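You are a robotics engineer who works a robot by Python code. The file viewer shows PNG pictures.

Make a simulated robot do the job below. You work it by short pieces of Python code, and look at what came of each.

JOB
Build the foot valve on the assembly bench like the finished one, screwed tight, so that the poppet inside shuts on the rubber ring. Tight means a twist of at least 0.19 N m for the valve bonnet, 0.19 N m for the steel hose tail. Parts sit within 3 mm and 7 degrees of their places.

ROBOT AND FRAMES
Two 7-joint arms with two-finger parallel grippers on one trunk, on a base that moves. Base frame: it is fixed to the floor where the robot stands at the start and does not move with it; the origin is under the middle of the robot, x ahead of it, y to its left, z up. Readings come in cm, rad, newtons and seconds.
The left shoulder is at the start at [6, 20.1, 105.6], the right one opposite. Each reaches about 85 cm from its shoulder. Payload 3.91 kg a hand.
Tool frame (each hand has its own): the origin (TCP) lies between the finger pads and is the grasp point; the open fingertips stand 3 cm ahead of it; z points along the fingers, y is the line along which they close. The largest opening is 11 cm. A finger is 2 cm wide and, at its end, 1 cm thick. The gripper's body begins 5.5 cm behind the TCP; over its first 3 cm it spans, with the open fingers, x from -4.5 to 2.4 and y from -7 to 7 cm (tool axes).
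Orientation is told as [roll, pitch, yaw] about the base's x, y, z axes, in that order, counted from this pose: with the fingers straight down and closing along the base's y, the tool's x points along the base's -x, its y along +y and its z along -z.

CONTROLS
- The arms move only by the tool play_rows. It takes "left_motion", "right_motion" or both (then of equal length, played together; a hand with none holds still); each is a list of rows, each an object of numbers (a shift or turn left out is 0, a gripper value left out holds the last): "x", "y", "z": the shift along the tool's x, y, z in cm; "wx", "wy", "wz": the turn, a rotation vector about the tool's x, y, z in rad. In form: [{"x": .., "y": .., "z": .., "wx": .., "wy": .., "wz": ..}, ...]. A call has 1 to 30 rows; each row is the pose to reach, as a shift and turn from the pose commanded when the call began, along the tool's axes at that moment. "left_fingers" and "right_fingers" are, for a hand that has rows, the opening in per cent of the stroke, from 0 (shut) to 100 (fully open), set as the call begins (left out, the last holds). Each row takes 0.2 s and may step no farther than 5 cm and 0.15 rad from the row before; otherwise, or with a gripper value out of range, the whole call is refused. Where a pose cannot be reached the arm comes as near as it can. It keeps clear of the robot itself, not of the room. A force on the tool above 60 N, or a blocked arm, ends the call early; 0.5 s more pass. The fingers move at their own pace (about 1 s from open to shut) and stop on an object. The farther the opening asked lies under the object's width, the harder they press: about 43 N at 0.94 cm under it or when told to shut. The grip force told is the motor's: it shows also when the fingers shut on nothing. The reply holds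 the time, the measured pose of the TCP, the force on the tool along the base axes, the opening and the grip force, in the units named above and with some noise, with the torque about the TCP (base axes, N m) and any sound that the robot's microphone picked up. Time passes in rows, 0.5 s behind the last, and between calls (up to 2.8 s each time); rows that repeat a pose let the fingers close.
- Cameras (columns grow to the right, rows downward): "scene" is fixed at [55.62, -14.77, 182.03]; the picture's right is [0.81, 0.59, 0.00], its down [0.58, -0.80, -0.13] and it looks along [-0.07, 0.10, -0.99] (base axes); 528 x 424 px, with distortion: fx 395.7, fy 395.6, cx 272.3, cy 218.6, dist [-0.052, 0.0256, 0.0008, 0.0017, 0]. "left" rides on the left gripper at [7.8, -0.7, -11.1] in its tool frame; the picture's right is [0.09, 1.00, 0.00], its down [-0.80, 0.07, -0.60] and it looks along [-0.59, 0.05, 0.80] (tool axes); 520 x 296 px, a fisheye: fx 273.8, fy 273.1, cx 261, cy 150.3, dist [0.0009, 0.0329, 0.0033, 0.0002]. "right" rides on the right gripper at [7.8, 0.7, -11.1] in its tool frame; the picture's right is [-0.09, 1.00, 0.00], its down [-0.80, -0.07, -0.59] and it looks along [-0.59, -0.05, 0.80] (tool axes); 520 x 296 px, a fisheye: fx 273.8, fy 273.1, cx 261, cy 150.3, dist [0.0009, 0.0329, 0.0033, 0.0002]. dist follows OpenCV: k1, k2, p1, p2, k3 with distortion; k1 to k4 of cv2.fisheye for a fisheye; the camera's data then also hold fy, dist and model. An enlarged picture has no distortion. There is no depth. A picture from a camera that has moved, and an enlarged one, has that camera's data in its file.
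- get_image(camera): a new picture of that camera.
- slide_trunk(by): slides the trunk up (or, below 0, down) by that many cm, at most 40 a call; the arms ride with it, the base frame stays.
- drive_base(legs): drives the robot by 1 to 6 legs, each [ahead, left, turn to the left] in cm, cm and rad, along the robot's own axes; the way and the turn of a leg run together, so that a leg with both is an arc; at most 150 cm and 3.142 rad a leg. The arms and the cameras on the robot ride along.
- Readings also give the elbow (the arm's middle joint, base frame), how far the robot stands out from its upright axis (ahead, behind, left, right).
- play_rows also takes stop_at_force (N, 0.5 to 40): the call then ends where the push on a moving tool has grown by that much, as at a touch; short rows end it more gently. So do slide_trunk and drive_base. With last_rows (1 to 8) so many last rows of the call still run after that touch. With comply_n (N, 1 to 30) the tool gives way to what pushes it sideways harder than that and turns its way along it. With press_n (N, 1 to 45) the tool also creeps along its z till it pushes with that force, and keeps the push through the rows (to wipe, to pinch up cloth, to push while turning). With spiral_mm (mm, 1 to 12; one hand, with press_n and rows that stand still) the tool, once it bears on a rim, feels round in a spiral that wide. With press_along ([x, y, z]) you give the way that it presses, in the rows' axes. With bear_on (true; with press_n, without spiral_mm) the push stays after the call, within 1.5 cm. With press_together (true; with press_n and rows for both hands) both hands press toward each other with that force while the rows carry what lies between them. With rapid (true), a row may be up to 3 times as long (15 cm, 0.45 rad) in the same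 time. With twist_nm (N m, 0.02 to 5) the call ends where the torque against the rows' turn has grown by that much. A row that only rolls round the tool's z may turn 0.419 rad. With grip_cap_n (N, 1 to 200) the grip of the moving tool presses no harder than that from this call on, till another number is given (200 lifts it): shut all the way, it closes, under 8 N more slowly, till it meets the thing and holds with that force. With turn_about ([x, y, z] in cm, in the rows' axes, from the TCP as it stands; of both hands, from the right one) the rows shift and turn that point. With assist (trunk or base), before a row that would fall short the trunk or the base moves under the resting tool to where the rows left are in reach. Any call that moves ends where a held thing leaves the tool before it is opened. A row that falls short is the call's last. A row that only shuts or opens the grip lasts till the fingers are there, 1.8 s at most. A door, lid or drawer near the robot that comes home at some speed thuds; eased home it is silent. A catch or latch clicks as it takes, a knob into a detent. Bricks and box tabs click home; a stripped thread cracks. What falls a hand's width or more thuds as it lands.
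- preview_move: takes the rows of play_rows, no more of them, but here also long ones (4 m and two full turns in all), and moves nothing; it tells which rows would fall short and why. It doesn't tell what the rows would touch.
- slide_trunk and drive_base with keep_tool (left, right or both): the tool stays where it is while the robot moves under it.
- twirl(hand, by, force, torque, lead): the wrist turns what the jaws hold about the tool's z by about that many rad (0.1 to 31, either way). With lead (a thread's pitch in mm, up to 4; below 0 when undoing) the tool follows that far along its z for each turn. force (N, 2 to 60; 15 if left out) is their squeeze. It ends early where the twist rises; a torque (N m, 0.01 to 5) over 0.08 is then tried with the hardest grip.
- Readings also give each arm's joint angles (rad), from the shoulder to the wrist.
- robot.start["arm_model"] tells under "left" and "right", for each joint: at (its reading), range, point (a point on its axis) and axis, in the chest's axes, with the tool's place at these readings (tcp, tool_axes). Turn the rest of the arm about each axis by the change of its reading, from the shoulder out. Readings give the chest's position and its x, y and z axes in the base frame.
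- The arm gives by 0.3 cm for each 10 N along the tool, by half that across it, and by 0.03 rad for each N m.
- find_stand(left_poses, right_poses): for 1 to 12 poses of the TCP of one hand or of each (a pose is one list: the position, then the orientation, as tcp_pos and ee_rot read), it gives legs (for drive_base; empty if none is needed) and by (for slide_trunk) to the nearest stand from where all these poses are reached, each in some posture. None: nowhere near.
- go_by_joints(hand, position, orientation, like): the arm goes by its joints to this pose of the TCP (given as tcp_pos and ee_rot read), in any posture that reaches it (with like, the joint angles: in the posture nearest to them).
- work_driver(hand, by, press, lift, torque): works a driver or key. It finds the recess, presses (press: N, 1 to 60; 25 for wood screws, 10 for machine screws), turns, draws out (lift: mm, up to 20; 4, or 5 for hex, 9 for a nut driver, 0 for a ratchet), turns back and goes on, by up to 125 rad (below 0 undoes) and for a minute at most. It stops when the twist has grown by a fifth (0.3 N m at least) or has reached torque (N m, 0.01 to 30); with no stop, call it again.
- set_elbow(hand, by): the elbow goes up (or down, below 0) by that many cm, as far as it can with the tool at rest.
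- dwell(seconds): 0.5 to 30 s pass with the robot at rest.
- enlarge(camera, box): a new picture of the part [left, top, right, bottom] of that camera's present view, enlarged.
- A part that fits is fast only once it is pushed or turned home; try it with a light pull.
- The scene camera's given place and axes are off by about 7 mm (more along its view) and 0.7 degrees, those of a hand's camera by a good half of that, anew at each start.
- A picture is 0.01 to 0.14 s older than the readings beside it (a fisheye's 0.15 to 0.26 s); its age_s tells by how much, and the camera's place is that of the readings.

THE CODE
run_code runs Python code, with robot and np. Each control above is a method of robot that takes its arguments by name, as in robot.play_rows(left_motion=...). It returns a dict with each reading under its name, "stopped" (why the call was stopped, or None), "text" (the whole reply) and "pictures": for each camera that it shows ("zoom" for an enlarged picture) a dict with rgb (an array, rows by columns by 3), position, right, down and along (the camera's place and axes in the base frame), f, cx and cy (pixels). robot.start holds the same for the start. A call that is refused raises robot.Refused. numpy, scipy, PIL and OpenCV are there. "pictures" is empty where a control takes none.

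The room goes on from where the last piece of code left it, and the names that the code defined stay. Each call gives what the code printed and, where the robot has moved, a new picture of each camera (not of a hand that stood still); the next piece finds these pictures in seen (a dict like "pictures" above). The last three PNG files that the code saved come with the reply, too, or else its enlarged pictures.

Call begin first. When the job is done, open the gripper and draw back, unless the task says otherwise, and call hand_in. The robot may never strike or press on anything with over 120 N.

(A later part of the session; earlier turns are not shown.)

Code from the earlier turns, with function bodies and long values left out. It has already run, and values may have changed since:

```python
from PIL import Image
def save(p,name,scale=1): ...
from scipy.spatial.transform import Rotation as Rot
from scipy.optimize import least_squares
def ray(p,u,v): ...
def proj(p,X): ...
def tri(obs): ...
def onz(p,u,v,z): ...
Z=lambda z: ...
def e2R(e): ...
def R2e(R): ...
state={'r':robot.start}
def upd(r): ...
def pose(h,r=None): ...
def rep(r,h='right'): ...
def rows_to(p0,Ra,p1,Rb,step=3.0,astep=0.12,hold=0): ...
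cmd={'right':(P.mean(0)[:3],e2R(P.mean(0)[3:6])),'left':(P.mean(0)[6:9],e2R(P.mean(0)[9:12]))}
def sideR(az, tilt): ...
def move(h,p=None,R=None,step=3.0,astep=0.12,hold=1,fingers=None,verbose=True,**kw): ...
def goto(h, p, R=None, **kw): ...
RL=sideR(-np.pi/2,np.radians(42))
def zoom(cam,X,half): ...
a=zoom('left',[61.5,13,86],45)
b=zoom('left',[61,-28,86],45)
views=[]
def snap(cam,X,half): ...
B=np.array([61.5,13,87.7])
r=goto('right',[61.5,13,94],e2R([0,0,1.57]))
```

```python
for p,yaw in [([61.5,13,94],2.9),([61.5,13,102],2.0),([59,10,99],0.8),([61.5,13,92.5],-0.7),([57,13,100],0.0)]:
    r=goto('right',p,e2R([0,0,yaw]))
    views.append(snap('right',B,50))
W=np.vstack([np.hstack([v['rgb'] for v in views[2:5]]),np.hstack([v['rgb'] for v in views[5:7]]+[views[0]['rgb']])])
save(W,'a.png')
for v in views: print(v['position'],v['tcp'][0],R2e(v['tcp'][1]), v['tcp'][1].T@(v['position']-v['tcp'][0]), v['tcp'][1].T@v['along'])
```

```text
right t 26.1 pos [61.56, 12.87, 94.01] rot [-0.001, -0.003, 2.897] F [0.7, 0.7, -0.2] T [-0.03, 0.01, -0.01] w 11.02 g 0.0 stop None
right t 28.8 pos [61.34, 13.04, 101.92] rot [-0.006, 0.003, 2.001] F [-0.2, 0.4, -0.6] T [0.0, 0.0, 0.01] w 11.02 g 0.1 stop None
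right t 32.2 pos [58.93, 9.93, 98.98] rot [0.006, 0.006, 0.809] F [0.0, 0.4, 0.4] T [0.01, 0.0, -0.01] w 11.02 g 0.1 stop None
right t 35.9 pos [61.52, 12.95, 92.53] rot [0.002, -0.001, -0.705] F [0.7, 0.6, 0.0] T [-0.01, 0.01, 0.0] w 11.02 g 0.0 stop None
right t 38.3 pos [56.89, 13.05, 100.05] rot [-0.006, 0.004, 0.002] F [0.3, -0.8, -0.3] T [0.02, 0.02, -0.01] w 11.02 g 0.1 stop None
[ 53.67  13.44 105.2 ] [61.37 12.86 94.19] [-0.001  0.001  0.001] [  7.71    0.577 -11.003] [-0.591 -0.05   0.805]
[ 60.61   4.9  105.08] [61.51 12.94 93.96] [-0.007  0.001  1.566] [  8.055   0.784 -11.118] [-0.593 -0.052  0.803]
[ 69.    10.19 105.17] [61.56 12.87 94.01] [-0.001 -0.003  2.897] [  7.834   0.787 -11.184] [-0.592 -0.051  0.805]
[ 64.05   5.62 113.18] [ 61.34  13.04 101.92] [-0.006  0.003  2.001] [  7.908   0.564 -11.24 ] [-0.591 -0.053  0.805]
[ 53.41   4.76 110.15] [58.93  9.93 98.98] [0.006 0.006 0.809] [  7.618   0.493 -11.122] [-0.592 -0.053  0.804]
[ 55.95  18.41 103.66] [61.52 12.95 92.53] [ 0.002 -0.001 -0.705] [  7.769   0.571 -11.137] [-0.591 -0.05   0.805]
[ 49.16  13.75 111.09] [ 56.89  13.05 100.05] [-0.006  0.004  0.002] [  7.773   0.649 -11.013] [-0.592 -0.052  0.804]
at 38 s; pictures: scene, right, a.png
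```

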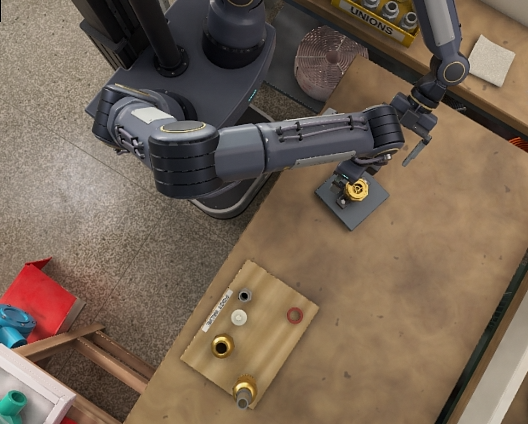

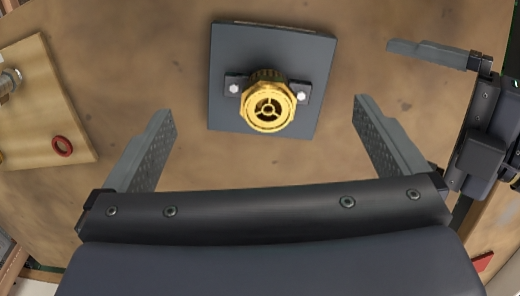

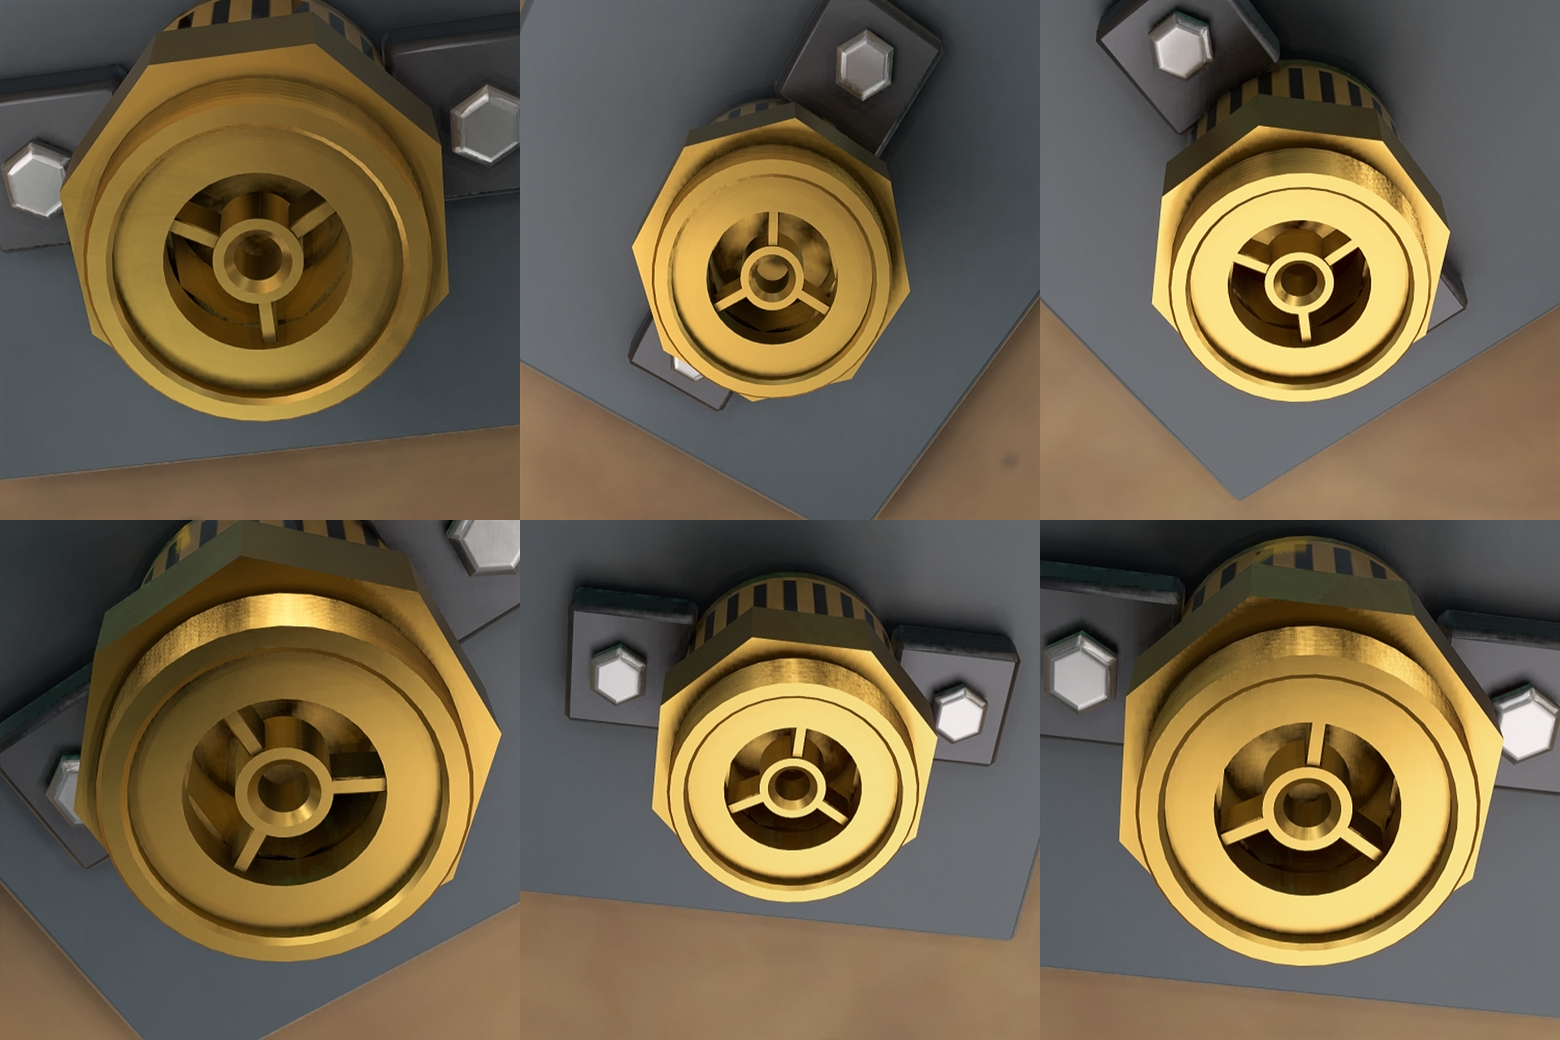

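```python
from scipy.ndimage import map_coordinates, gaussian_filter
from PIL import ImageDraw
def circ(c,r,n=90,a0=0,a1=2*np.pi):
    t=np.linspace(a0,a1,n,endpoint=False); return np.array(c)+r*np.stack([np.cos(t),np.sin(t),0*t],1)
def edge_pts(p,uv,cen,sign,span=8,ch=None):
    g=p['rgb'].astype(float).mean(2) if ch is None else ch(p['rgb'].astype(float))
    g=gaussian_filter(g,0.8); out=[]
    s=np.arange(-span,span+.01,0.25)
    for q in uv:
        n=(q-cen)/np.linalg.norm(q-cen)
        pr=map_coordinates(g,[q[1]+s*n[1],q[0]+s*n[0]],order=1)
        d=np.gradient(pr)*4; d=np.abs(d) if sign==0 else d*sign
        i=np.argmax(d)
        if d[i]>3 and 0<i<len(s)-1: out.append(q+s[i]*n)
    return np.array(out)
def fit_circle_z(p,pts,z):
    X=np.array([onz(p,u,v,z) for u,v in pts])
    f=lambda a:np.hypot(X[:,0]-a[0],X[:,1]-a[1])-a[2]
    s=least_squares(f,[X[:,0].mean(),X[:,1].mean(),1],loss='cauchy',f_scale=0.01)
    return s.x,f(s.x)
cens=[(268,288),(255,275),(258,261),(252,278),(259,284),(284,272),(272,268)]
EP=[]
for v,c in zip(views,cens):
    z=87.3; C=onz(v,*c,z); rr=1.33
    for span in (10,4):
        pts=edge_pts(v,proj(v,circ(C,rr)),proj(v,C)[0],+1,span)
        a,res=fit_circle_z(v,pts,z); C=np.array([a[0],a[1],z]); rr=a[2]
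    pts=pts[np.abs(res)<0.025]; EP.append(pts)
    print(a,len(pts),np.median(np.abs(res)))
# nominal mount
def camR(p): return np.stack([p['right'],p['down'],p['along']],1)
Ms=[v['tcp'][1].T@camR(v) for v in views]
Mr=Rot.from_matrix(Ms).mean().as_matrix(); print(Mr); off=np.array([7.8,0.7,-11.1])
def corr(p,x,src='cam'):
    if src=='cam': Rc=camR(p); pc=np.array(p['position'])
    else: Rc=p['tcp'][1]@Mr; pc=p['tcp'][0]+p['tcp'][1]@off
    Rn=Rc@Rot.from_rotvec(x[3:6]).as_matrix()
    return dict(p,position=pc+Rc@x[:3],right=Rn[:,0],down=Rn[:,1],along=Rn[:,2])
def onz_many(p,pts,z):
    d=np.array(p['along'])+((pts[:,:1]-p['cx'])/p['f'])*np.array(p['right'])+((pts[:,1:]-p['cy'])/p['f'])*np.array(p['down'])
    return p['position']+d*((z-p['position'][2])/d[:,2:])
for src in ('cam','tcp'):
    def f(x):
        o=[]
        for v,pts in zip(views,EP):
            X=onz_many(corr(v,x,src),pts,x[8]); o.append((np.hypot(X[:,0]-x[6],X[:,1]-x[7])-x[9])/0.03)
        return np.concatenate(o+[x[:3]/0.25,x[3:6]/0.005])
    s=least_squares(f,np.r_[np.zeros(6),61.5,13,87.3,1.33]); print(src,s.x,np.sqrt(np.mean(s.fun**2))*0.03)
    for v,pts in zip(views,EP): print('   ',fit_circle_z(corr(v,s.x,src),pts,s.x[8])[0])
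```

```text
[61.984 13.091  1.368] 86 0.002277994666897043
[61.604 13.282  1.369] 87 0.002283535267722403
[61.475 13.066  1.371] 90 0.0019027074757963502
[61.605 13.171  1.361] 81 0.0030818255415006046
[61.853 13.39   1.356] 85 0.00237260748914081
[61.922 13.051  1.368] 87 0.0018958853476755966
[61.748 13.255  1.35 ] 86 0.002690871668377337
[[-0.088 -0.801 -0.592]
 [ 0.996 -0.071 -0.052]
 [-0.    -0.594  0.804]]
cam [-0.026 -1.691  1.818 -0.01  -0.005  0.009 61.711 13.105 85.126  1.354] 0.06068762245702308
    [61.769 13.019  1.355]
    [61.69  13.065  1.356]
    [61.694 13.078  1.357]
    [61.723 13.099  1.352]
    [61.811 13.196  1.349]
    [61.7   13.149  1.353]
    [61.595 13.126  1.344]
tcp [ 0.237  1.385 -3.116 -0.022 -0.013 -0.02  61.713 13.198 90.563  1.39 ] 0.05795206442561598
    [61.735 13.097  1.403]
    [61.736 13.269  1.395]
    [61.751 13.178  1.391]
    [61.688 13.201  1.374]
    [61.627 13.243  1.382]
    [61.736 13.278  1.394]
    [61.715 13.123  1.383]
at 38 s; pictures: none, as the robot has not moved
```

```python
def throat(v,C0,z=87.3,rr=1.36):
    C=np.array([C0[0],C0[1],z])
    for span in (22,10,4):
        pts=edge_pts(v,proj(v,circ(C,rr)),proj(v,C)[0],+1,span)
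        a,res=fit_circle_z(v,pts,z); C=np.array([a[0],a[1],z])
    return a,pts[np.abs(res)<0.025]
r=move('right',[61.7,13.1,94],e2R([0,0,0]),verbose=False)
T=[]
for d in [(0,0,0),(0,0,0),(0.1,0,0),(0.2,0,0),(0.2,0.1,0),(0.2,0.2,0),(0,0,0),(0,0,3),(0,0,0),(-3,-3,0),(0,0,0)]:
    r=move('right',np.array([61.7,13.1,94])+d,verbose=False)
    v=snap('right',B,50); a,pts=throat(v,[61.9,13.1]); v['pts']=pts; v['cmd']=cmd['right']; T.append(v)
    vc=dict(v); Rc=cmd['right'][1]@Mr; vc.update(position=cmd['right'][0]+cmd['right'][1]@off,right=Rc[:,0],down=Rc[:,1],along=Rc[:,2])
    ac=fit_circle_z(vc,pts,87.3)[0]; at=fit_circle_z(corr(v,np.zeros(6),'tcp'),pts,87.3)[0]
    print(d,'tcp-cmd',v['tcp'][0]-cmd['right'][0],R2e(v['tcp'][1]),'cam',a,'tcp',at,'cmd',ac)
```

```text
(0, 0, 0) tcp-cmd [-0.06 -0.06 -0.05] [-0.006  0.004  0.002] cam [62.012 13.122  1.372] tcp [61.908 13.3    1.365] cmd [62.02  13.398  1.37 ]
(0, 0, 0) tcp-cmd [-0.07 -0.06 -0.04] [-0.006  0.004  0.002] cam [62.006 13.117  1.372] tcp [61.901 13.297  1.364] cmd [62.018 13.396  1.369]
(0.1, 0, 0) tcp-cmd [-0.03 -0.1   0.01] [-0.006  0.004  0.002] cam [62.215 13.147  1.369] tcp [62.044 13.268  1.369] cmd [62.098 13.408  1.369]
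(0.2, 0, 0) tcp-cmd [ 0.02 -0.06  0.11] [-0.006  0.004  0.   ] cam [62.188 13.248  1.375] tcp [62.081 13.297  1.372] cmd [62.04  13.401  1.365]
(0.2, 0.1, 0) tcp-cmd [ 0.04 -0.15  0.14] [-0.006  0.004  0.   ] cam [62.098 13.197  1.377] tcp [61.998 13.237  1.374] cmd [61.925 13.432  1.365]
(0.2, 0.2, 0) tcp-cmd [-0.01 -0.08  0.03] [-0.006  0.004  0.002] cam [62.028 13.348  1.364] tcp [61.856 13.393  1.362] cmd [61.881 13.515  1.361]
(0, 0, 0) tcp-cmd [ 0.03 -0.17  0.09] [-0.006  0.004  0.002] cam [61.929 12.994  1.371] tcp [61.763 13.     1.364] cmd [61.722 13.215  1.358]
(0, 0, 3) tcp-cmd [ 0.07 -0.29  0.16] [-0.006  0.004  0.   ] cam [61.896 13.257  1.359] tcp [61.836 13.19   1.366] cmd [61.746 13.541  1.357]
(0, 0, 0) tcp-cmd [ 0.18 -0.24  0.09] [-0.006  0.004  0.002] cam [62.016 13.126  1.371] tcp [61.803 13.215  1.365] cmd [61.613 13.498  1.36 ]
(-3, -3, 0) tcp-cmd [ 0.15 -0.18  0.04] [-0.006  0.004  0.   ] cam [61.966 13.372  1.362] tcp [61.902 13.269  1.356] cmd [61.775 13.489  1.358]
(0, 0, 0) tcp-cmd [-0.09  0.02  0.26] [-0.006  0.004  0.002] cam [62.028 13.195  1.369] tcp [61.954 13.337  1.374] cmd [61.956 13.365  1.355]
at 46 s; pictures: scene, right, 093_zoom.png, 096_zoom.png, 099_zoom.png
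```

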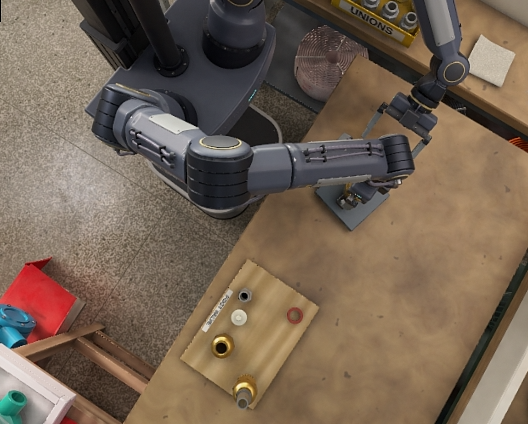

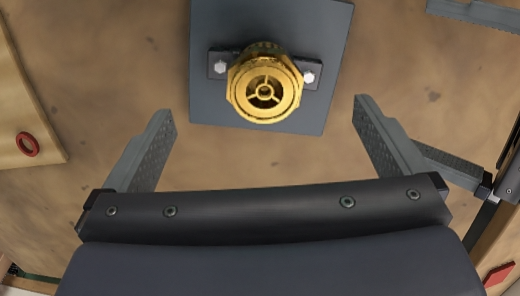

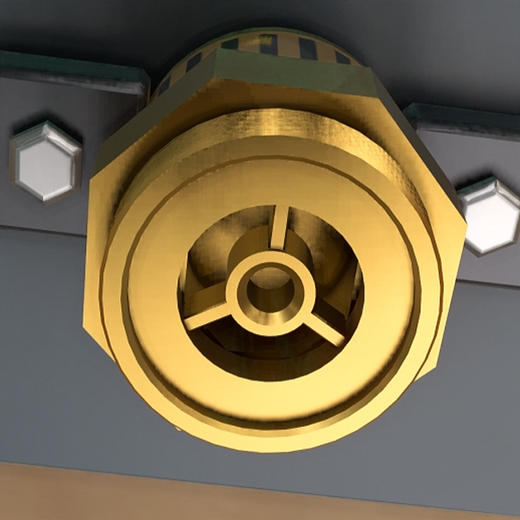

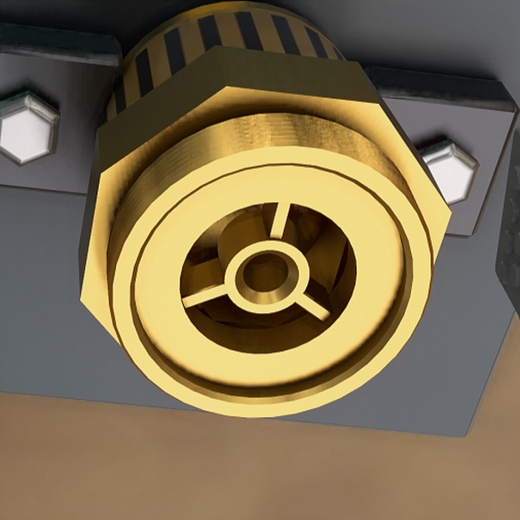

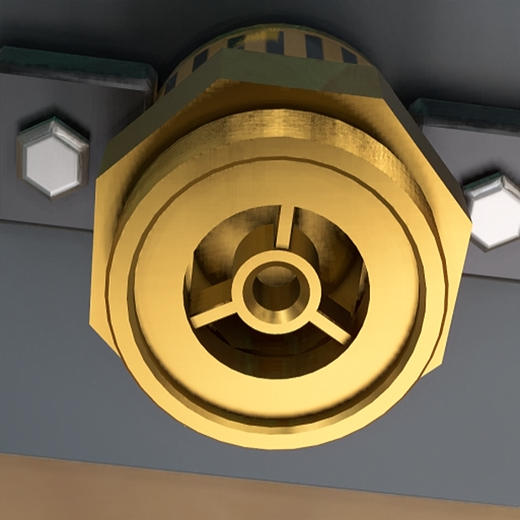

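```python
import time
t0=time.time()
for v,pts in zip(views,EP): v['pts']=pts
cal=views+T
cmd['right']=pose('right')
for z,yaws in ((92,(0,0.8,1.6,2.3,3.0,3.7)),(104,(3.7,3.0,2.2,1.4,0.6,-0.2,-0.8)),(92,(-0.6,0.0))):
    for yaw in yaws:
        r=move('right',[61.7,13.15,z],e2R([0,0,yaw]),verbose=False)
        assert not r['stopped']
        v=snap('right',B,55); a,pts=throat(v,[61.7,13.15]); v['pts']=pts; cal.append(v)
        print(z,yaw,a,len(pts),R2e(v['tcp'][1]))
print(time.time()-t0)
def avgpose(p):
    Rc=Rot.from_matrix([camR(p),p['tcp'][1]@Mr]).mean().as_matrix()
    pc=0.5*(np.array(p['position'])+p['tcp'][0]+p['tcp'][1]@off)
    return dict(p,position=pc,right=Rc[:,0],down=Rc[:,1],along=Rc[:,2])
def f(x,show=False):
    o=[]
    for v in cal:
        q=corr(avgpose(v),x); X=onz_many(q,v['pts'],x[8])
        A=np.c_[2*X[:,:2],np.ones(len(X))]; s=np.linalg.lstsq(A,(X[:,:2]**2).sum(1),rcond=None)[0]
        rr=np.sqrt(s[2]+s[0]**2+s[1]**2); C=np.array([s[0],s[1],x[8]])
        C=q['position']+(C-q['position'])*x[9]/rr
        o.append((C-x[6:9])/0.07)
        if show: print(C-x[6:9])
    return np.concatenate(o+[x[:3]/0.25,x[3:6]/0.005])
s=least_squares(f,np.r_[np.zeros(6),61.5,13,87.3,1.35]); print(s.x,np.sqrt(np.mean(s.fun**2)))
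print(np.sqrt(np.diag(np.linalg.inv(s.jac.T@s.jac)))); f(s.x,True); XR=s.x.copy()
save(cal[-1],'a.png')
```

```text
92 0 [61.638 13.037  1.311] 83 [-0.002 -0.001 -0.007]
92 0.8 [61.744 13.337  1.378] 86 [ 0.002 -0.002  0.795]
92 1.6 [61.71  13.553  1.368] 86 [-0.004 -0.006  1.6  ]
92 2.3 [61.407 13.2    1.381] 89 [ 0.001 -0.003  2.3  ]
92 3.0 [61.483 13.092  1.364] 90 [-0.006  0.002  2.995]
92 3.7 [61.653 12.988  1.371] 90 [-0.002  0.002 -2.582]
104 3.7 [61.705 12.951  1.354] 90 [-0.002  0.004 -2.587]
104 3.0 [61.712 13.109  1.357] 88 [-0.008  0.003  2.992]
104 2.2 [61.56  13.178  1.362] 84 [-0.003  0.002  2.191]
104 1.4 [61.758 13.284  1.352] 86 [0.    0.002 1.389]
104 0.6 [61.769 13.305  1.355] 85 [-0.004 -0.007  0.596]
104 -0.2 [61.845 13.168  1.355] 84 [ 0.004 -0.002 -0.205]
104 -0.8 [61.867 13.102  1.361] 82 [ 0.    -0.002 -0.803]
92 -0.6 [61.707 13.396  1.307] 34 [ 0.003 -0.004 -0.607]
92 0.0 [61.98  13.076  1.375] 86 [ 0.002  0.001 -0.001]
73.87992143630981
[-0.11  -0.11  -0.116 -0.004 -0.001  0.004 61.712 13.138 87.605  1.345] 1.6992831473888723
[0.058 0.153 0.202 0.002 0.003 0.004 0.014 0.014 0.256 0.003]
[-0.009 -0.095  0.123]
[0.008 0.003 0.062]
[ 0.023 -0.008  0.057]
[-0.075 -0.057  0.   ]
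[-0.069  0.062 -0.035]
[-0.009  0.042  0.028]
[-0.119  0.037 -0.075]
[ 0.007 -0.016  0.075]
[ 0.003 -0.02   0.07 ]
[ 0.175 -0.019  0.078]
[0.154 0.048 0.141]
[ 0.058 -0.004  0.166]
[0.025 0.145 0.004]
[-0.097 -0.226  0.061]
[-0.036 -0.003  0.039]
[-0.033 -0.057  0.065]
[ 0.013  0.046 -0.027]
[0.021 0.042 0.115]
[ 0.036 -0.125 -0.676]
[-0.117 -0.031  0.085]
[0.061 0.062 0.044]
[-0.062 -0.079  0.148]
[-0.015  0.048  0.052]
[ 0.034 -0.006  0.102]
[-0.004 -0.013 -0.017]
[0.119 0.055 0.026]
[-0.082  0.006  0.074]
[ 0.054  0.093 -0.116]
[ 0.041  0.043 -0.038]
[-0.036  0.005 -0.048]
[-0.03   0.007  0.073]
[ 0.035  0.071 -0.72 ]
[-0.073 -0.057  0.063]
at 70 s; pictures: scene, right, a.png
```

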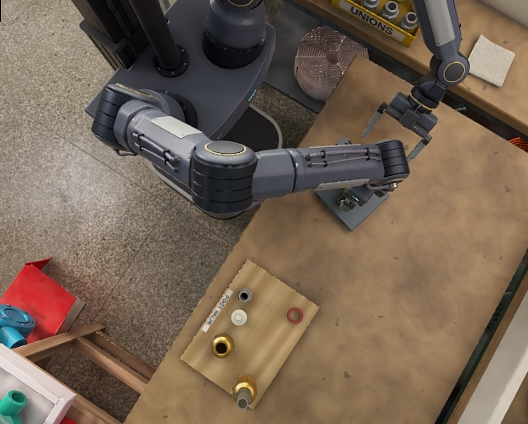

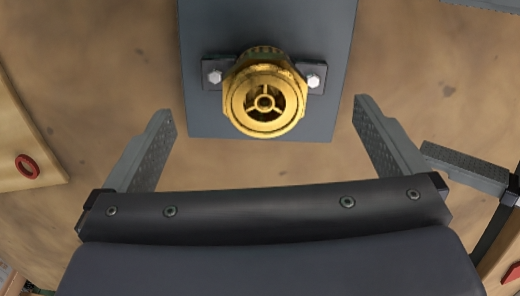

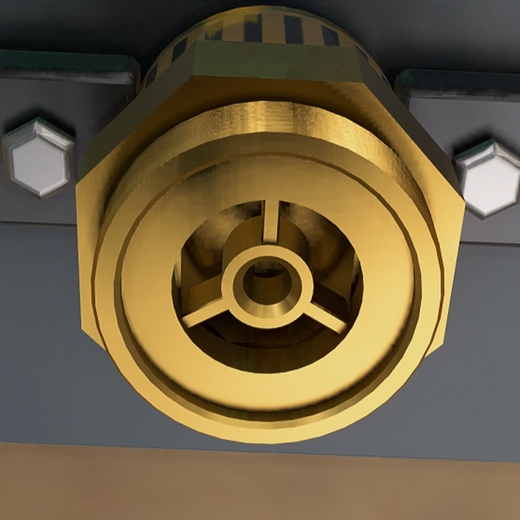

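```python
cal=[v for i,v in enumerate(cal) if i not in (18,31)]
s=least_squares(f,XR); print(s.x,np.sqrt(np.mean(s.fun**2)))
print(np.sqrt(np.diag(np.linalg.inv(s.jac.T@s.jac)))); XR=s.x.copy()
def CR(p): return corr(avgpose(p),XR)
r=move('right',[61.7,13.15,104],e2R([0,0,0]),verbose=False)
r=move('right',[62,-15,104],e2R([0,0,0]),verbose=False)
r=move('right',[66.9,-20.6,92],e2R([0,0,0]))
g1=snap('right',[66.9,-20.6,82],40)
r=move('right',[70,-20.6,90],e2R([0,0,0]))
g2=snap('right',[66.9,-20.6,82],40)
r=move('right',[62,-20.6,92],e2R([0,0,0]))
g3=snap('right',[66.9,-20.6,82],40)
save(np.hstack([g['rgb'] for g in (g1,g2,g3)]),'a.png')
```

```text
[-0.095 -0.072 -0.083 -0.005 -0.001  0.003 61.708 13.138 87.806  1.335] 0.8869111323308569
[0.059 0.153 0.202 0.002 0.003 0.004 0.014 0.014 0.256 0.004]
right t 76.1 pos [66.9, -20.6, 91.81] rot [0.002, 0.001, -0.003] F [0.8, -0.2, 0.1] T [-0.01, 0.0, -0.04] w 11.02 g 0.1 stop None
right t 76.9 pos [69.93, -20.64, 89.9] rot [0.003, 0.001, -0.003] F [0.3, -0.3, 0.6] T [0.01, -0.04, 0.02] w 11.02 g 0.0 stop None
right t 78.2 pos [62.1, -20.75, 91.72] rot [0.001, 0.001, -0.004] F [0.0, 0.0, 0.6] T [0.01, 0.01, -0.01] w 11.02 g 0.1 stop None
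at 78 s; pictures: scene, right, a.png
```

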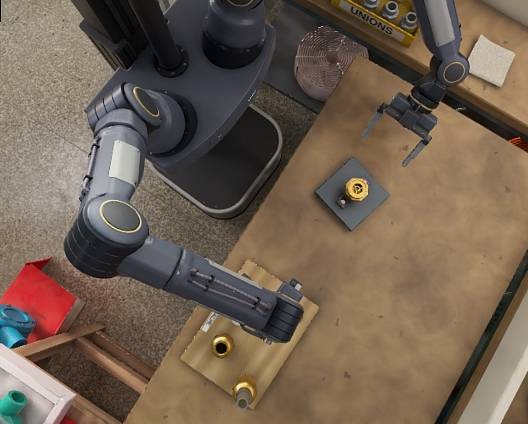

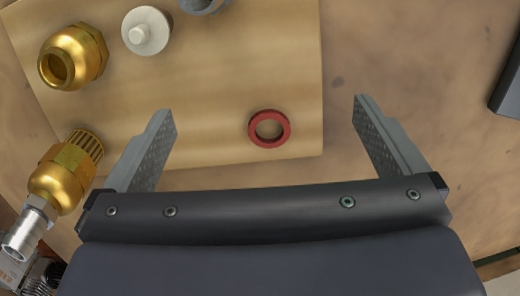

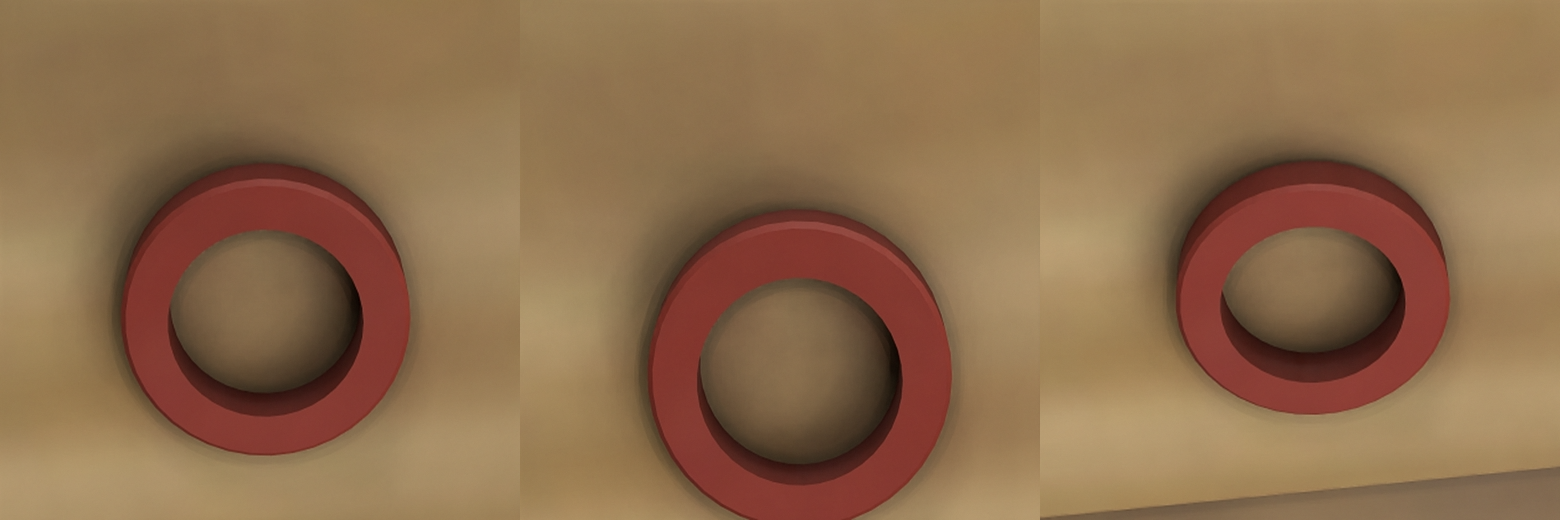

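```python
def overlay(p,circles,scale=2,pts=None):
    im=Image.fromarray(p['rgb']).resize((p['rgb'].shape[1]*scale,p['rgb'].shape[0]*scale),Image.LANCZOS); d=ImageDraw.Draw(im)
    for c,rr,*col in circles:
        for u,v in (proj(p,circ(c,rr,60))+0.5)*scale: d.ellipse([u-1,v-1,u+1,v+1],fill=col[0] if col else 'cyan')
    if pts is not None:
        for u,v in (np.array(pts)+0.5)*scale: d.ellipse([u-1.5,v-1.5,u+1.5,v+1.5],fill='lime')
    return np.array(im)
G=[CR(g) for g in (g1,g2,g3)]
inner=[[(168,322),(265,230),(363,322),(265,416)],[(178,380),(280,278),(382,380),(280,485)],[(180,303),(273,227),(366,303),(273,382)]]
outer=[[(122,322),(409,318),(266,455)],[(128,378),(431,372)],[(136,300),(409,296),(273,414)]]
bot=[(265,393),(280,464),(273,352)]
for z in (82.2,82.5,82.8):
    for g,ip,op,bp in zip(G,inner,outer,bot):
        a=fit_circle_z(g,ip,z)[0]
        ro=[np.hypot(*(onz(g,*q,z)[:2]-a[:2])) for q in op]
        from scipy.optimize import brentq
        zb=brentq(lambda zz:np.hypot(*(onz(g,*bp,zz)[:2]-a[:2]))-a[2],z-1.5,z)
        print(z,a,np.round(ro,3),z-zb)
# body: rim and recess
v=CR(views[0]); a,_=fit_circle_z(v,views[0]['pts'],87.8); print(a)
Cb=np.array([a[0],a[1],87.8])
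for nm,q in dict(rim_in_L=(235,575),rim_in_R=(834,595),rim_in_T=(535,309),rim_in_B=(535,861),rim_out_T=(535,270),rim_out_B=(535,889),seat_B=(535,827),ch_B=(535,846),seat_L=(250,575),seat_R=(820,595),hub_L=(445,577),hub_R=(625,577),ch_L=(468,577),ch_R=(602,577),hole_L=(487,570),hole_R=(583,570)).items():
    print(nm,[round(float(np.hypot(*(onz(v,q[0]/2-.25,q[1]/2-.25,z)[:2]-Cb[:2]))),3) for z in (87.8,88.0,88.1,88.2,88.3)])
```

```text
82.2 [ 67.55  -20.611   1.315] [1.935 1.935 1.917] 0.7548415682715017
82.2 [ 68.078 -20.533   1.287] [1.909 1.898] 0.746435940121529
82.2 [ 67.507 -20.563   1.31 ] [1.94  1.925 1.884] 0.7859964063917317
82.5 [ 67.426 -20.602   1.296] [1.907 1.907 1.889] 0.7439300220325862
82.5 [ 67.982 -20.525   1.266] [1.878 1.867] 0.7345207409316146
82.5 [ 67.314 -20.557   1.291] [1.912 1.897 1.857] 0.7746534392116473
82.8 [ 67.303 -20.593   1.277] [1.879 1.879 1.862] 0.7330184772414015
82.8 [ 67.887 -20.518   1.246] [1.848 1.837] 0.7226061021505075
82.8 [ 67.12  -20.55    1.272] [1.883 1.869 1.829] 0.7633013330605678
[61.732 13.042  1.34 ]
rim_in_L [2.141, 2.126, 2.12, 2.115, 2.112]
rim_in_R [2.152, 2.121, 2.108, 2.096, 2.084]
rim_in_T [2.005, 2.076, 2.112, 2.148, 2.183]
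rim_in_B [2.295, 2.174, 2.114, 2.054, 1.994]
rim_out_T [2.268, 2.337, 2.371, 2.405, 2.439]
rim_out_B [2.546, 2.423, 2.361, 2.3, 2.238]
seat_B [1.994, 1.877, 1.819, 1.76, 1.702]
ch_B [2.162, 2.043, 1.983, 1.924, 1.864]
seat_L [2.034, 2.021, 2.016, 2.012, 2.009]
seat_R [2.051, 2.022, 2.009, 1.998, 1.987]
hub_L [0.643, 0.656, 0.667, 0.681, 0.698]
hub_R [0.649, 0.653, 0.66, 0.67, 0.684]
ch_L [0.48, 0.5, 0.516, 0.535, 0.558]
ch_R [0.485, 0.497, 0.509, 0.525, 0.544]
hole_L [0.36, 0.4, 0.426, 0.455, 0.487]
hole_R [0.364, 0.396, 0.419, 0.446, 0.476]
at 78 s; pictures: none, as the robot has not moved
```

```python
def snap(cam,X,half,wait=0.8):
    if wait: upd(robot.dwell(seconds=wait))
    z=zoom(cam,X,half); z['tcp']=pose(cam); return z
red=lambda a:(a[...,0]-a[...,1])/(a.sum(2)+10)*400
def ringfit(g,C,z,ri=1.31):
    # near half of the inner top edge and far half of the outer edge
    C=np.array([C[0],C[1],z]); az=np.arctan2(*(C-g['position'])[[1,0]])
    for span in (20,8,4):
        cen=proj(g,C)[0]
        p1=edge_pts(g,proj(g,circ(C,ri,60,az+np.pi-1.35,az+np.pi+1.35)),cen,+1,span,red)
        p2=edge_pts(g,proj(g,circ(C,ri*1.47,60,az-1.5,az+1.5)),cen,-1,span,red)
        X1=onz_many(g,p1,z);X2=onz_many(g,p2,z-0.06)
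        ff=lambda a:np.r_[np.hypot(*(X1[:,:2]-a[:2]).T)-a[2],np.hypot(*(X2[:,:2]-a[:2]).T)-a[3]]
        s=least_squares(ff,[C[0],C[1],ri,ri*1.47],loss='cauchy',f_scale=0.02); C[:2]=s.x[:2]; ri=s.x[2]
    return s.x,np.median(np.abs(s.fun))
GS=[]
for p,yaw in [([62,-20.6,92],0),([70,-20.6,90],0),([67.4,-20.6,100],0),([67.4,-20.6,89],0)]:
    r=move('right',p,e2R([0,0,yaw]),verbose=False)
    g=CR(snap('right',[67.4,-20.6,82.4],40)); GS.append(g)
    print(p,g['tcp'][0],[ringfit(g,[67.4,-20.6],z)[0] for z in (82.1,82.5)])
a,_=ringfit(g,[67.4,-20.6],82.4)
save(overlay(g,[([a[0],a[1],82.4],a[2]),([a[0],a[1],82.34],a[3])]),'a.png')
```

```text
[62, -20.6, 92] [ 62.01 -20.89  91.88] [array([ 67.578, -20.654,   1.309,   1.967]), array([ 67.32 , -20.645,   1.284,   1.93 ])]
[70, -20.6, 90] [ 69.94 -20.65  89.66] [array([ 67.689, -20.678,   1.301,   1.953]), array([ 67.569, -20.665,   1.273,   1.912])]
[67.4, -20.6, 100] [ 67.26 -20.61  99.68] [array([ 67.649, -20.541,   1.312,   1.973]), array([ 67.535, -20.535,   1.295,   1.945])]
[67.4, -20.6, 89] [ 67.31 -20.78  88.58] [array([ 67.739, -20.622,   1.305,   1.959]), array([ 67.552, -20.612,   1.276,   1.915])]
at 86 s; pictures: scene, right, a.png
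```

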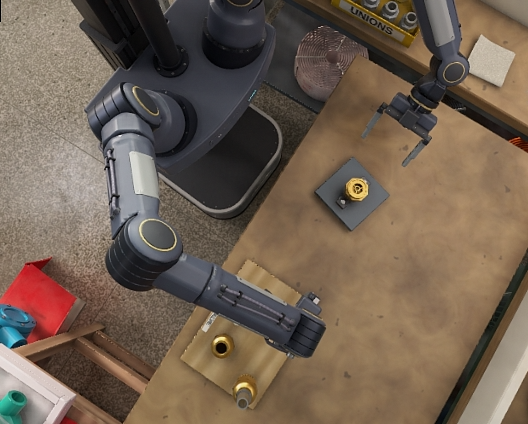

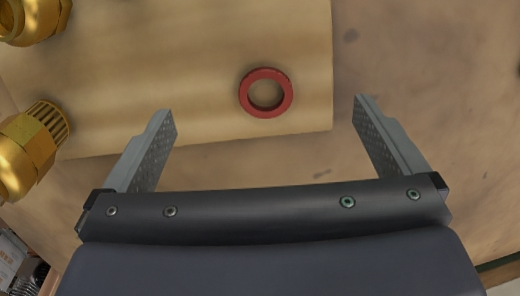

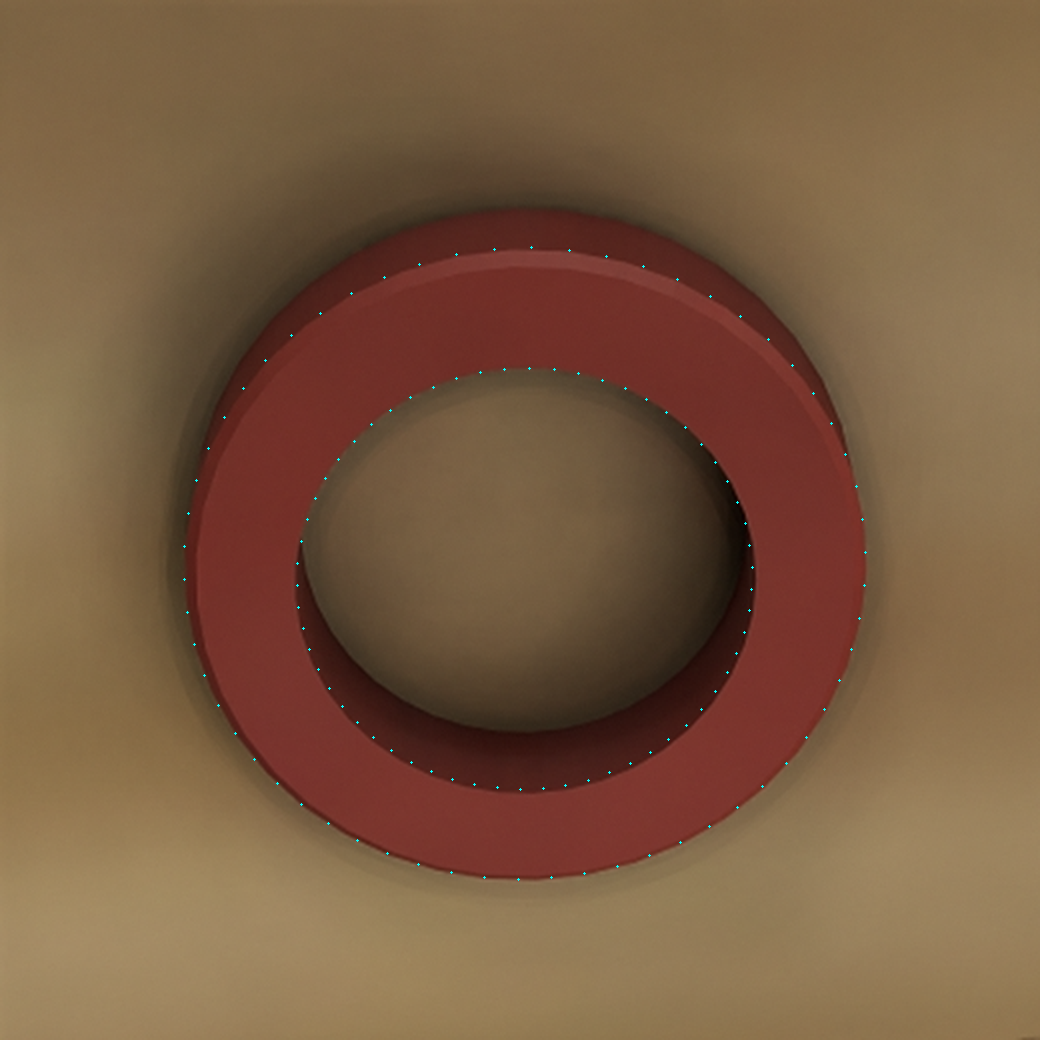

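```python
offs={'right':np.array([7.8,0.7,-11.1]),'left':np.array([7.8,-0.7,-11.1])}
def meas(h='right'):
    r=upd(robot.get_image(camera=h)) if False else state['r']
    p=robot.get_image(camera=h)['pictures'][h]
    pt,Rt=pose(h)
    if h=='right': Rt=Rot.from_matrix([Rt,camR(p)@Mr.T]).mean().as_matrix()
    return 0.5*(pt+p['position']-Rt@offs[h]),Rt
def sync(h='right',w=1.0):
    p,R=meas(h); p0,Ra=cmd[h]
    cmd[h]=(p0+w*(p-p0),Ra@Rot.from_rotvec(w*Rot.from_matrix(Ra.T@R).as_rotvec()).as_matrix()); return cmd[h][0]
print(sync())
RD=e2R([0,0,0])
r=move('right',[67.75,-20.63,85.6],RD,fingers=50,hold=4,step=1)
g=CR(snap('right',[67.75,-20.63,82],60)); print(ringfit(g,[67.75,-20.63],81.95),meas()[0])
save(g,'a.png',2)
```

```text
[ 67.355 -20.842  88.627]
right t 87.3 pos [67.82, -20.49, 85.67] rot [0.005, -0.002, -0.003] F [0.2, -0.6, -0.6] T [-0.04, 0.0, 0.0] w 5.49 g 0.0 stop None
Traceback (most recent call last):
  File "code17", line 15, in <module>
    g=CR(snap('right',[67.75,-20.63,82],60)); print(ringfit(g,[67.75,-20.63],81.95),meas()[0])
                                                    ~~~~~~~^^^^^^^^^^^^^^^^^^^^^^^^
  File "code16", line 13, in ringfit
    X1=onz_many(g,p1,z);X2=onz_many(g,p2,z-0.06)
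  File "code11", line 41, in onz_many
    d=np.array(p['along'])+((pts[:,:1]-p['cx'])/p['f'])*np.array(p['right'])+((pts[:,1:]-p['cy'])/p['f'])*np.array(p['down'])
                             ~~~^^^^^^
IndexError: too many indices for array: array is 1-dimensional, but 2 were indexed
at 88 s; pictures: scene, right, 180_zoom.png
```

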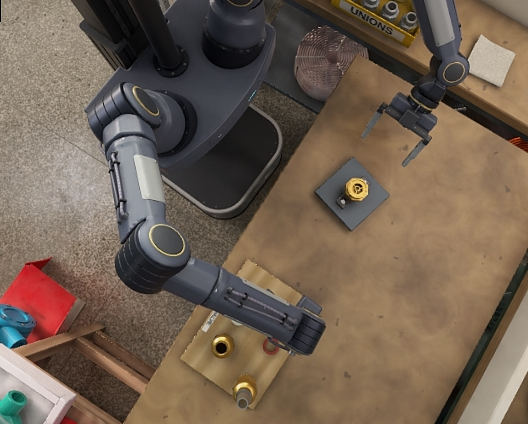

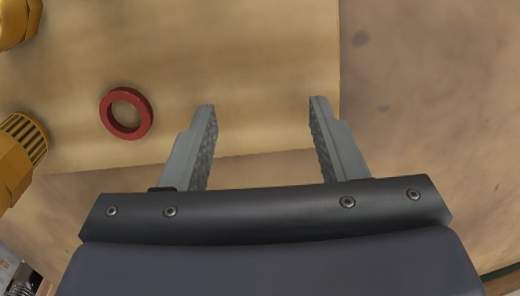

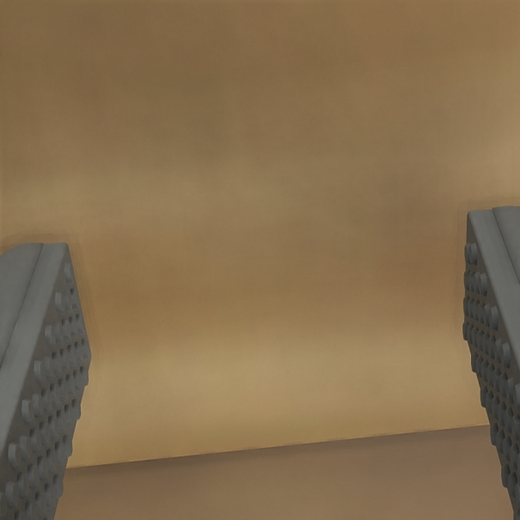

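```python
print(r['text'])
r=move('right',[67.75,-20.63,100],RD,step=2)
r=move('right',[58,-22,104],RD,step=2)
upd(robot.dwell(seconds=1))
g=CR(snap('right',[62,-30,82],90))
sz=Z(robot.enlarge(camera='scene',box=[175,255,330,420]))
save(g,'a.png',2); save(sz,'b.png',2)
```

```text
clock: 87.3
left_tcp_pos: [61.48, 27.19, 89.49]
left_ee_rot: [-0.002, -0.834, -1.567]
left_contact_force: [0.2, -0.2, -0.6]
left_mean force: [0.02, -0.12, -0.07]
left_wrist_torque: [0.01, -0.01, 0.0]
left_width: 11.0
left_gripper_force: 0.1
left_joint angles: [0.424, 0.871, 0.333, 1.468, 0.276, 0.946, -1.937]
left_elbow: [37.47, 49.75, 122.54]
right_tcp_pos: [67.82, -20.49, 85.67]
right_ee_rot: [0.005, -0.002, -0.003]
right_contact_force: [0.2, -0.6, -0.6]
right_mean force: [-0.24, 0.14, -0.24]
right_wrist_torque: [-0.04, 0.0, 0.0]
right_width: 5.49
right_gripper_force: 0.0
right_joint angles: [0.38, 0.96, 0.326, 1.133, -0.688, 1.103, 0.133]
right_elbow: [39.92, -24.34, 120.37]
right joints allow a turn about the tool's z of: [3.665, -3.316]
trunk travel left (down, up): [-50.0, 9.0]
robot x, y, heading: [8.02, 12.24, -0.002]
stands out: [64.2, 28.7, 45.0, 43.9]
chest position: [8.28, 12.21, 105.62]
chest axes: [[1.0, -0.0001, -0.0027], [0.0001, 1.0, 0.0001], [0.0027, -0.0001, 1.0]]
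right t 90.3 pos [67.74, -20.35, 100.26] rot [0.005, -0.004, -0.003] F [0.4, -0.6, -0.7] T [0.02, 0.0, -0.01] w 5.49 g 0.0 stop None
right t 91.8 pos [57.84, -21.99, 104.17] rot [0.003, -0.005, -0.003] F [0.0, -1.3, 0.1] T [0.04, -0.01, 0.0] w 5.49 g 0.1 stop None
at 94 s; pictures: scene, right, a.png, b.png
```

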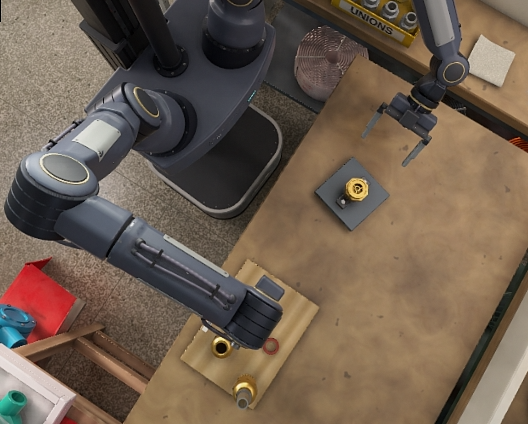

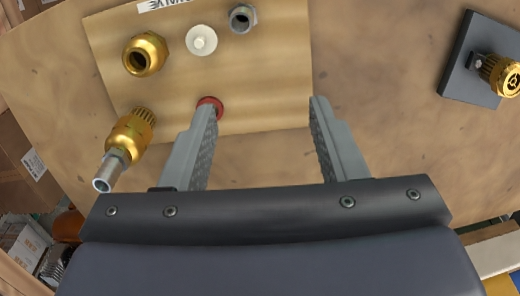

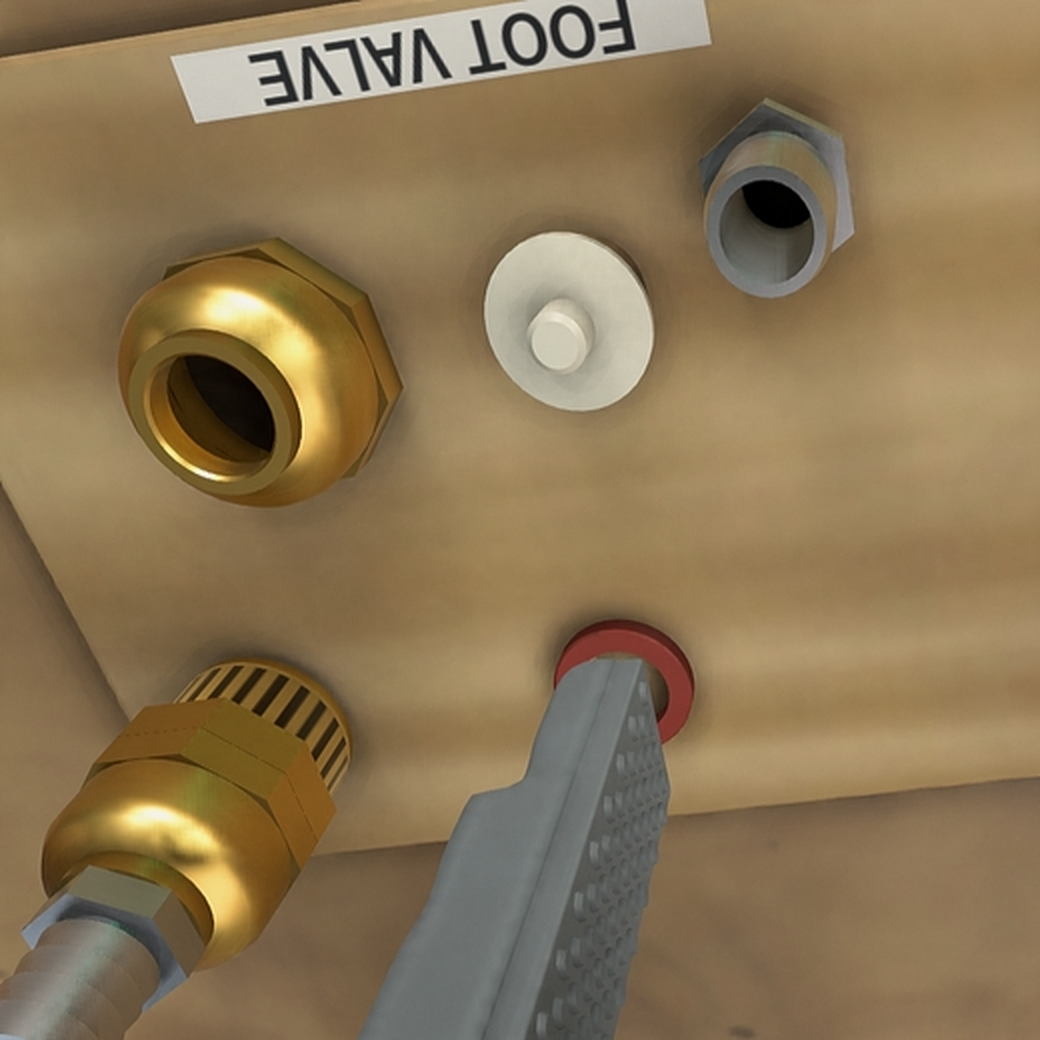

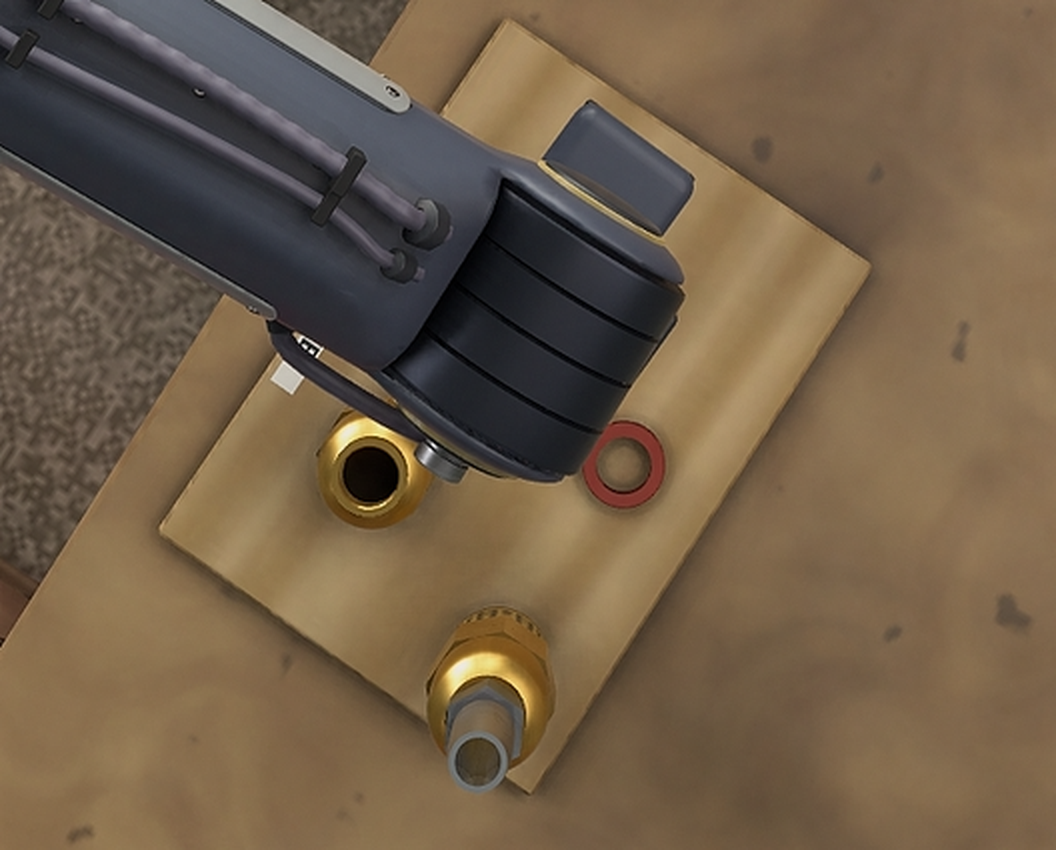

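```python
print('ring',onz(g,624/2,683/2,81.95),'fin base',onz(g,265/2,735/2,81.5))
sync()
RY=e2R([0,0,-np.pi/2])
r=move('right',[67.3,-28,104],RY)
r=move('right',[67.3,-30,97],RY,step=2)
g=CR(snap('right',[67.3,-30.3,82],45)); 
lz=zoom('left',[67,-33,95],45); save(lz['rgb'][::-1,::-1],'b.png',2)
save(g,'a.png',2)
print(ringfit(g,onz(g,260,260,81.95),81.95))
```

```text
ring [ 66.95  -29.997  81.95 ] fin base [ 67.839 -41.129  81.5  ]
right t 96.8 pos [67.38, -27.88, 103.97] rot [-0.006, -0.002, -1.575] F [0.0, 0.3, -0.4] T [0.03, 0.0, -0.03] w 5.49 g 0.0 stop None
right t 98.2 pos [67.41, -29.83, 96.82] rot [-0.004, -0.002, -1.569] F [0.0, -0.5, 0.0] T [0.01, 0.03, -0.02] w 5.49 g 0.1 stop None
(array([ 67.309, -30.079,   1.317,   1.968]), np.float64(0.0038530593547204672))
at 99 s; pictures: scene, right, b.png, a.png
```

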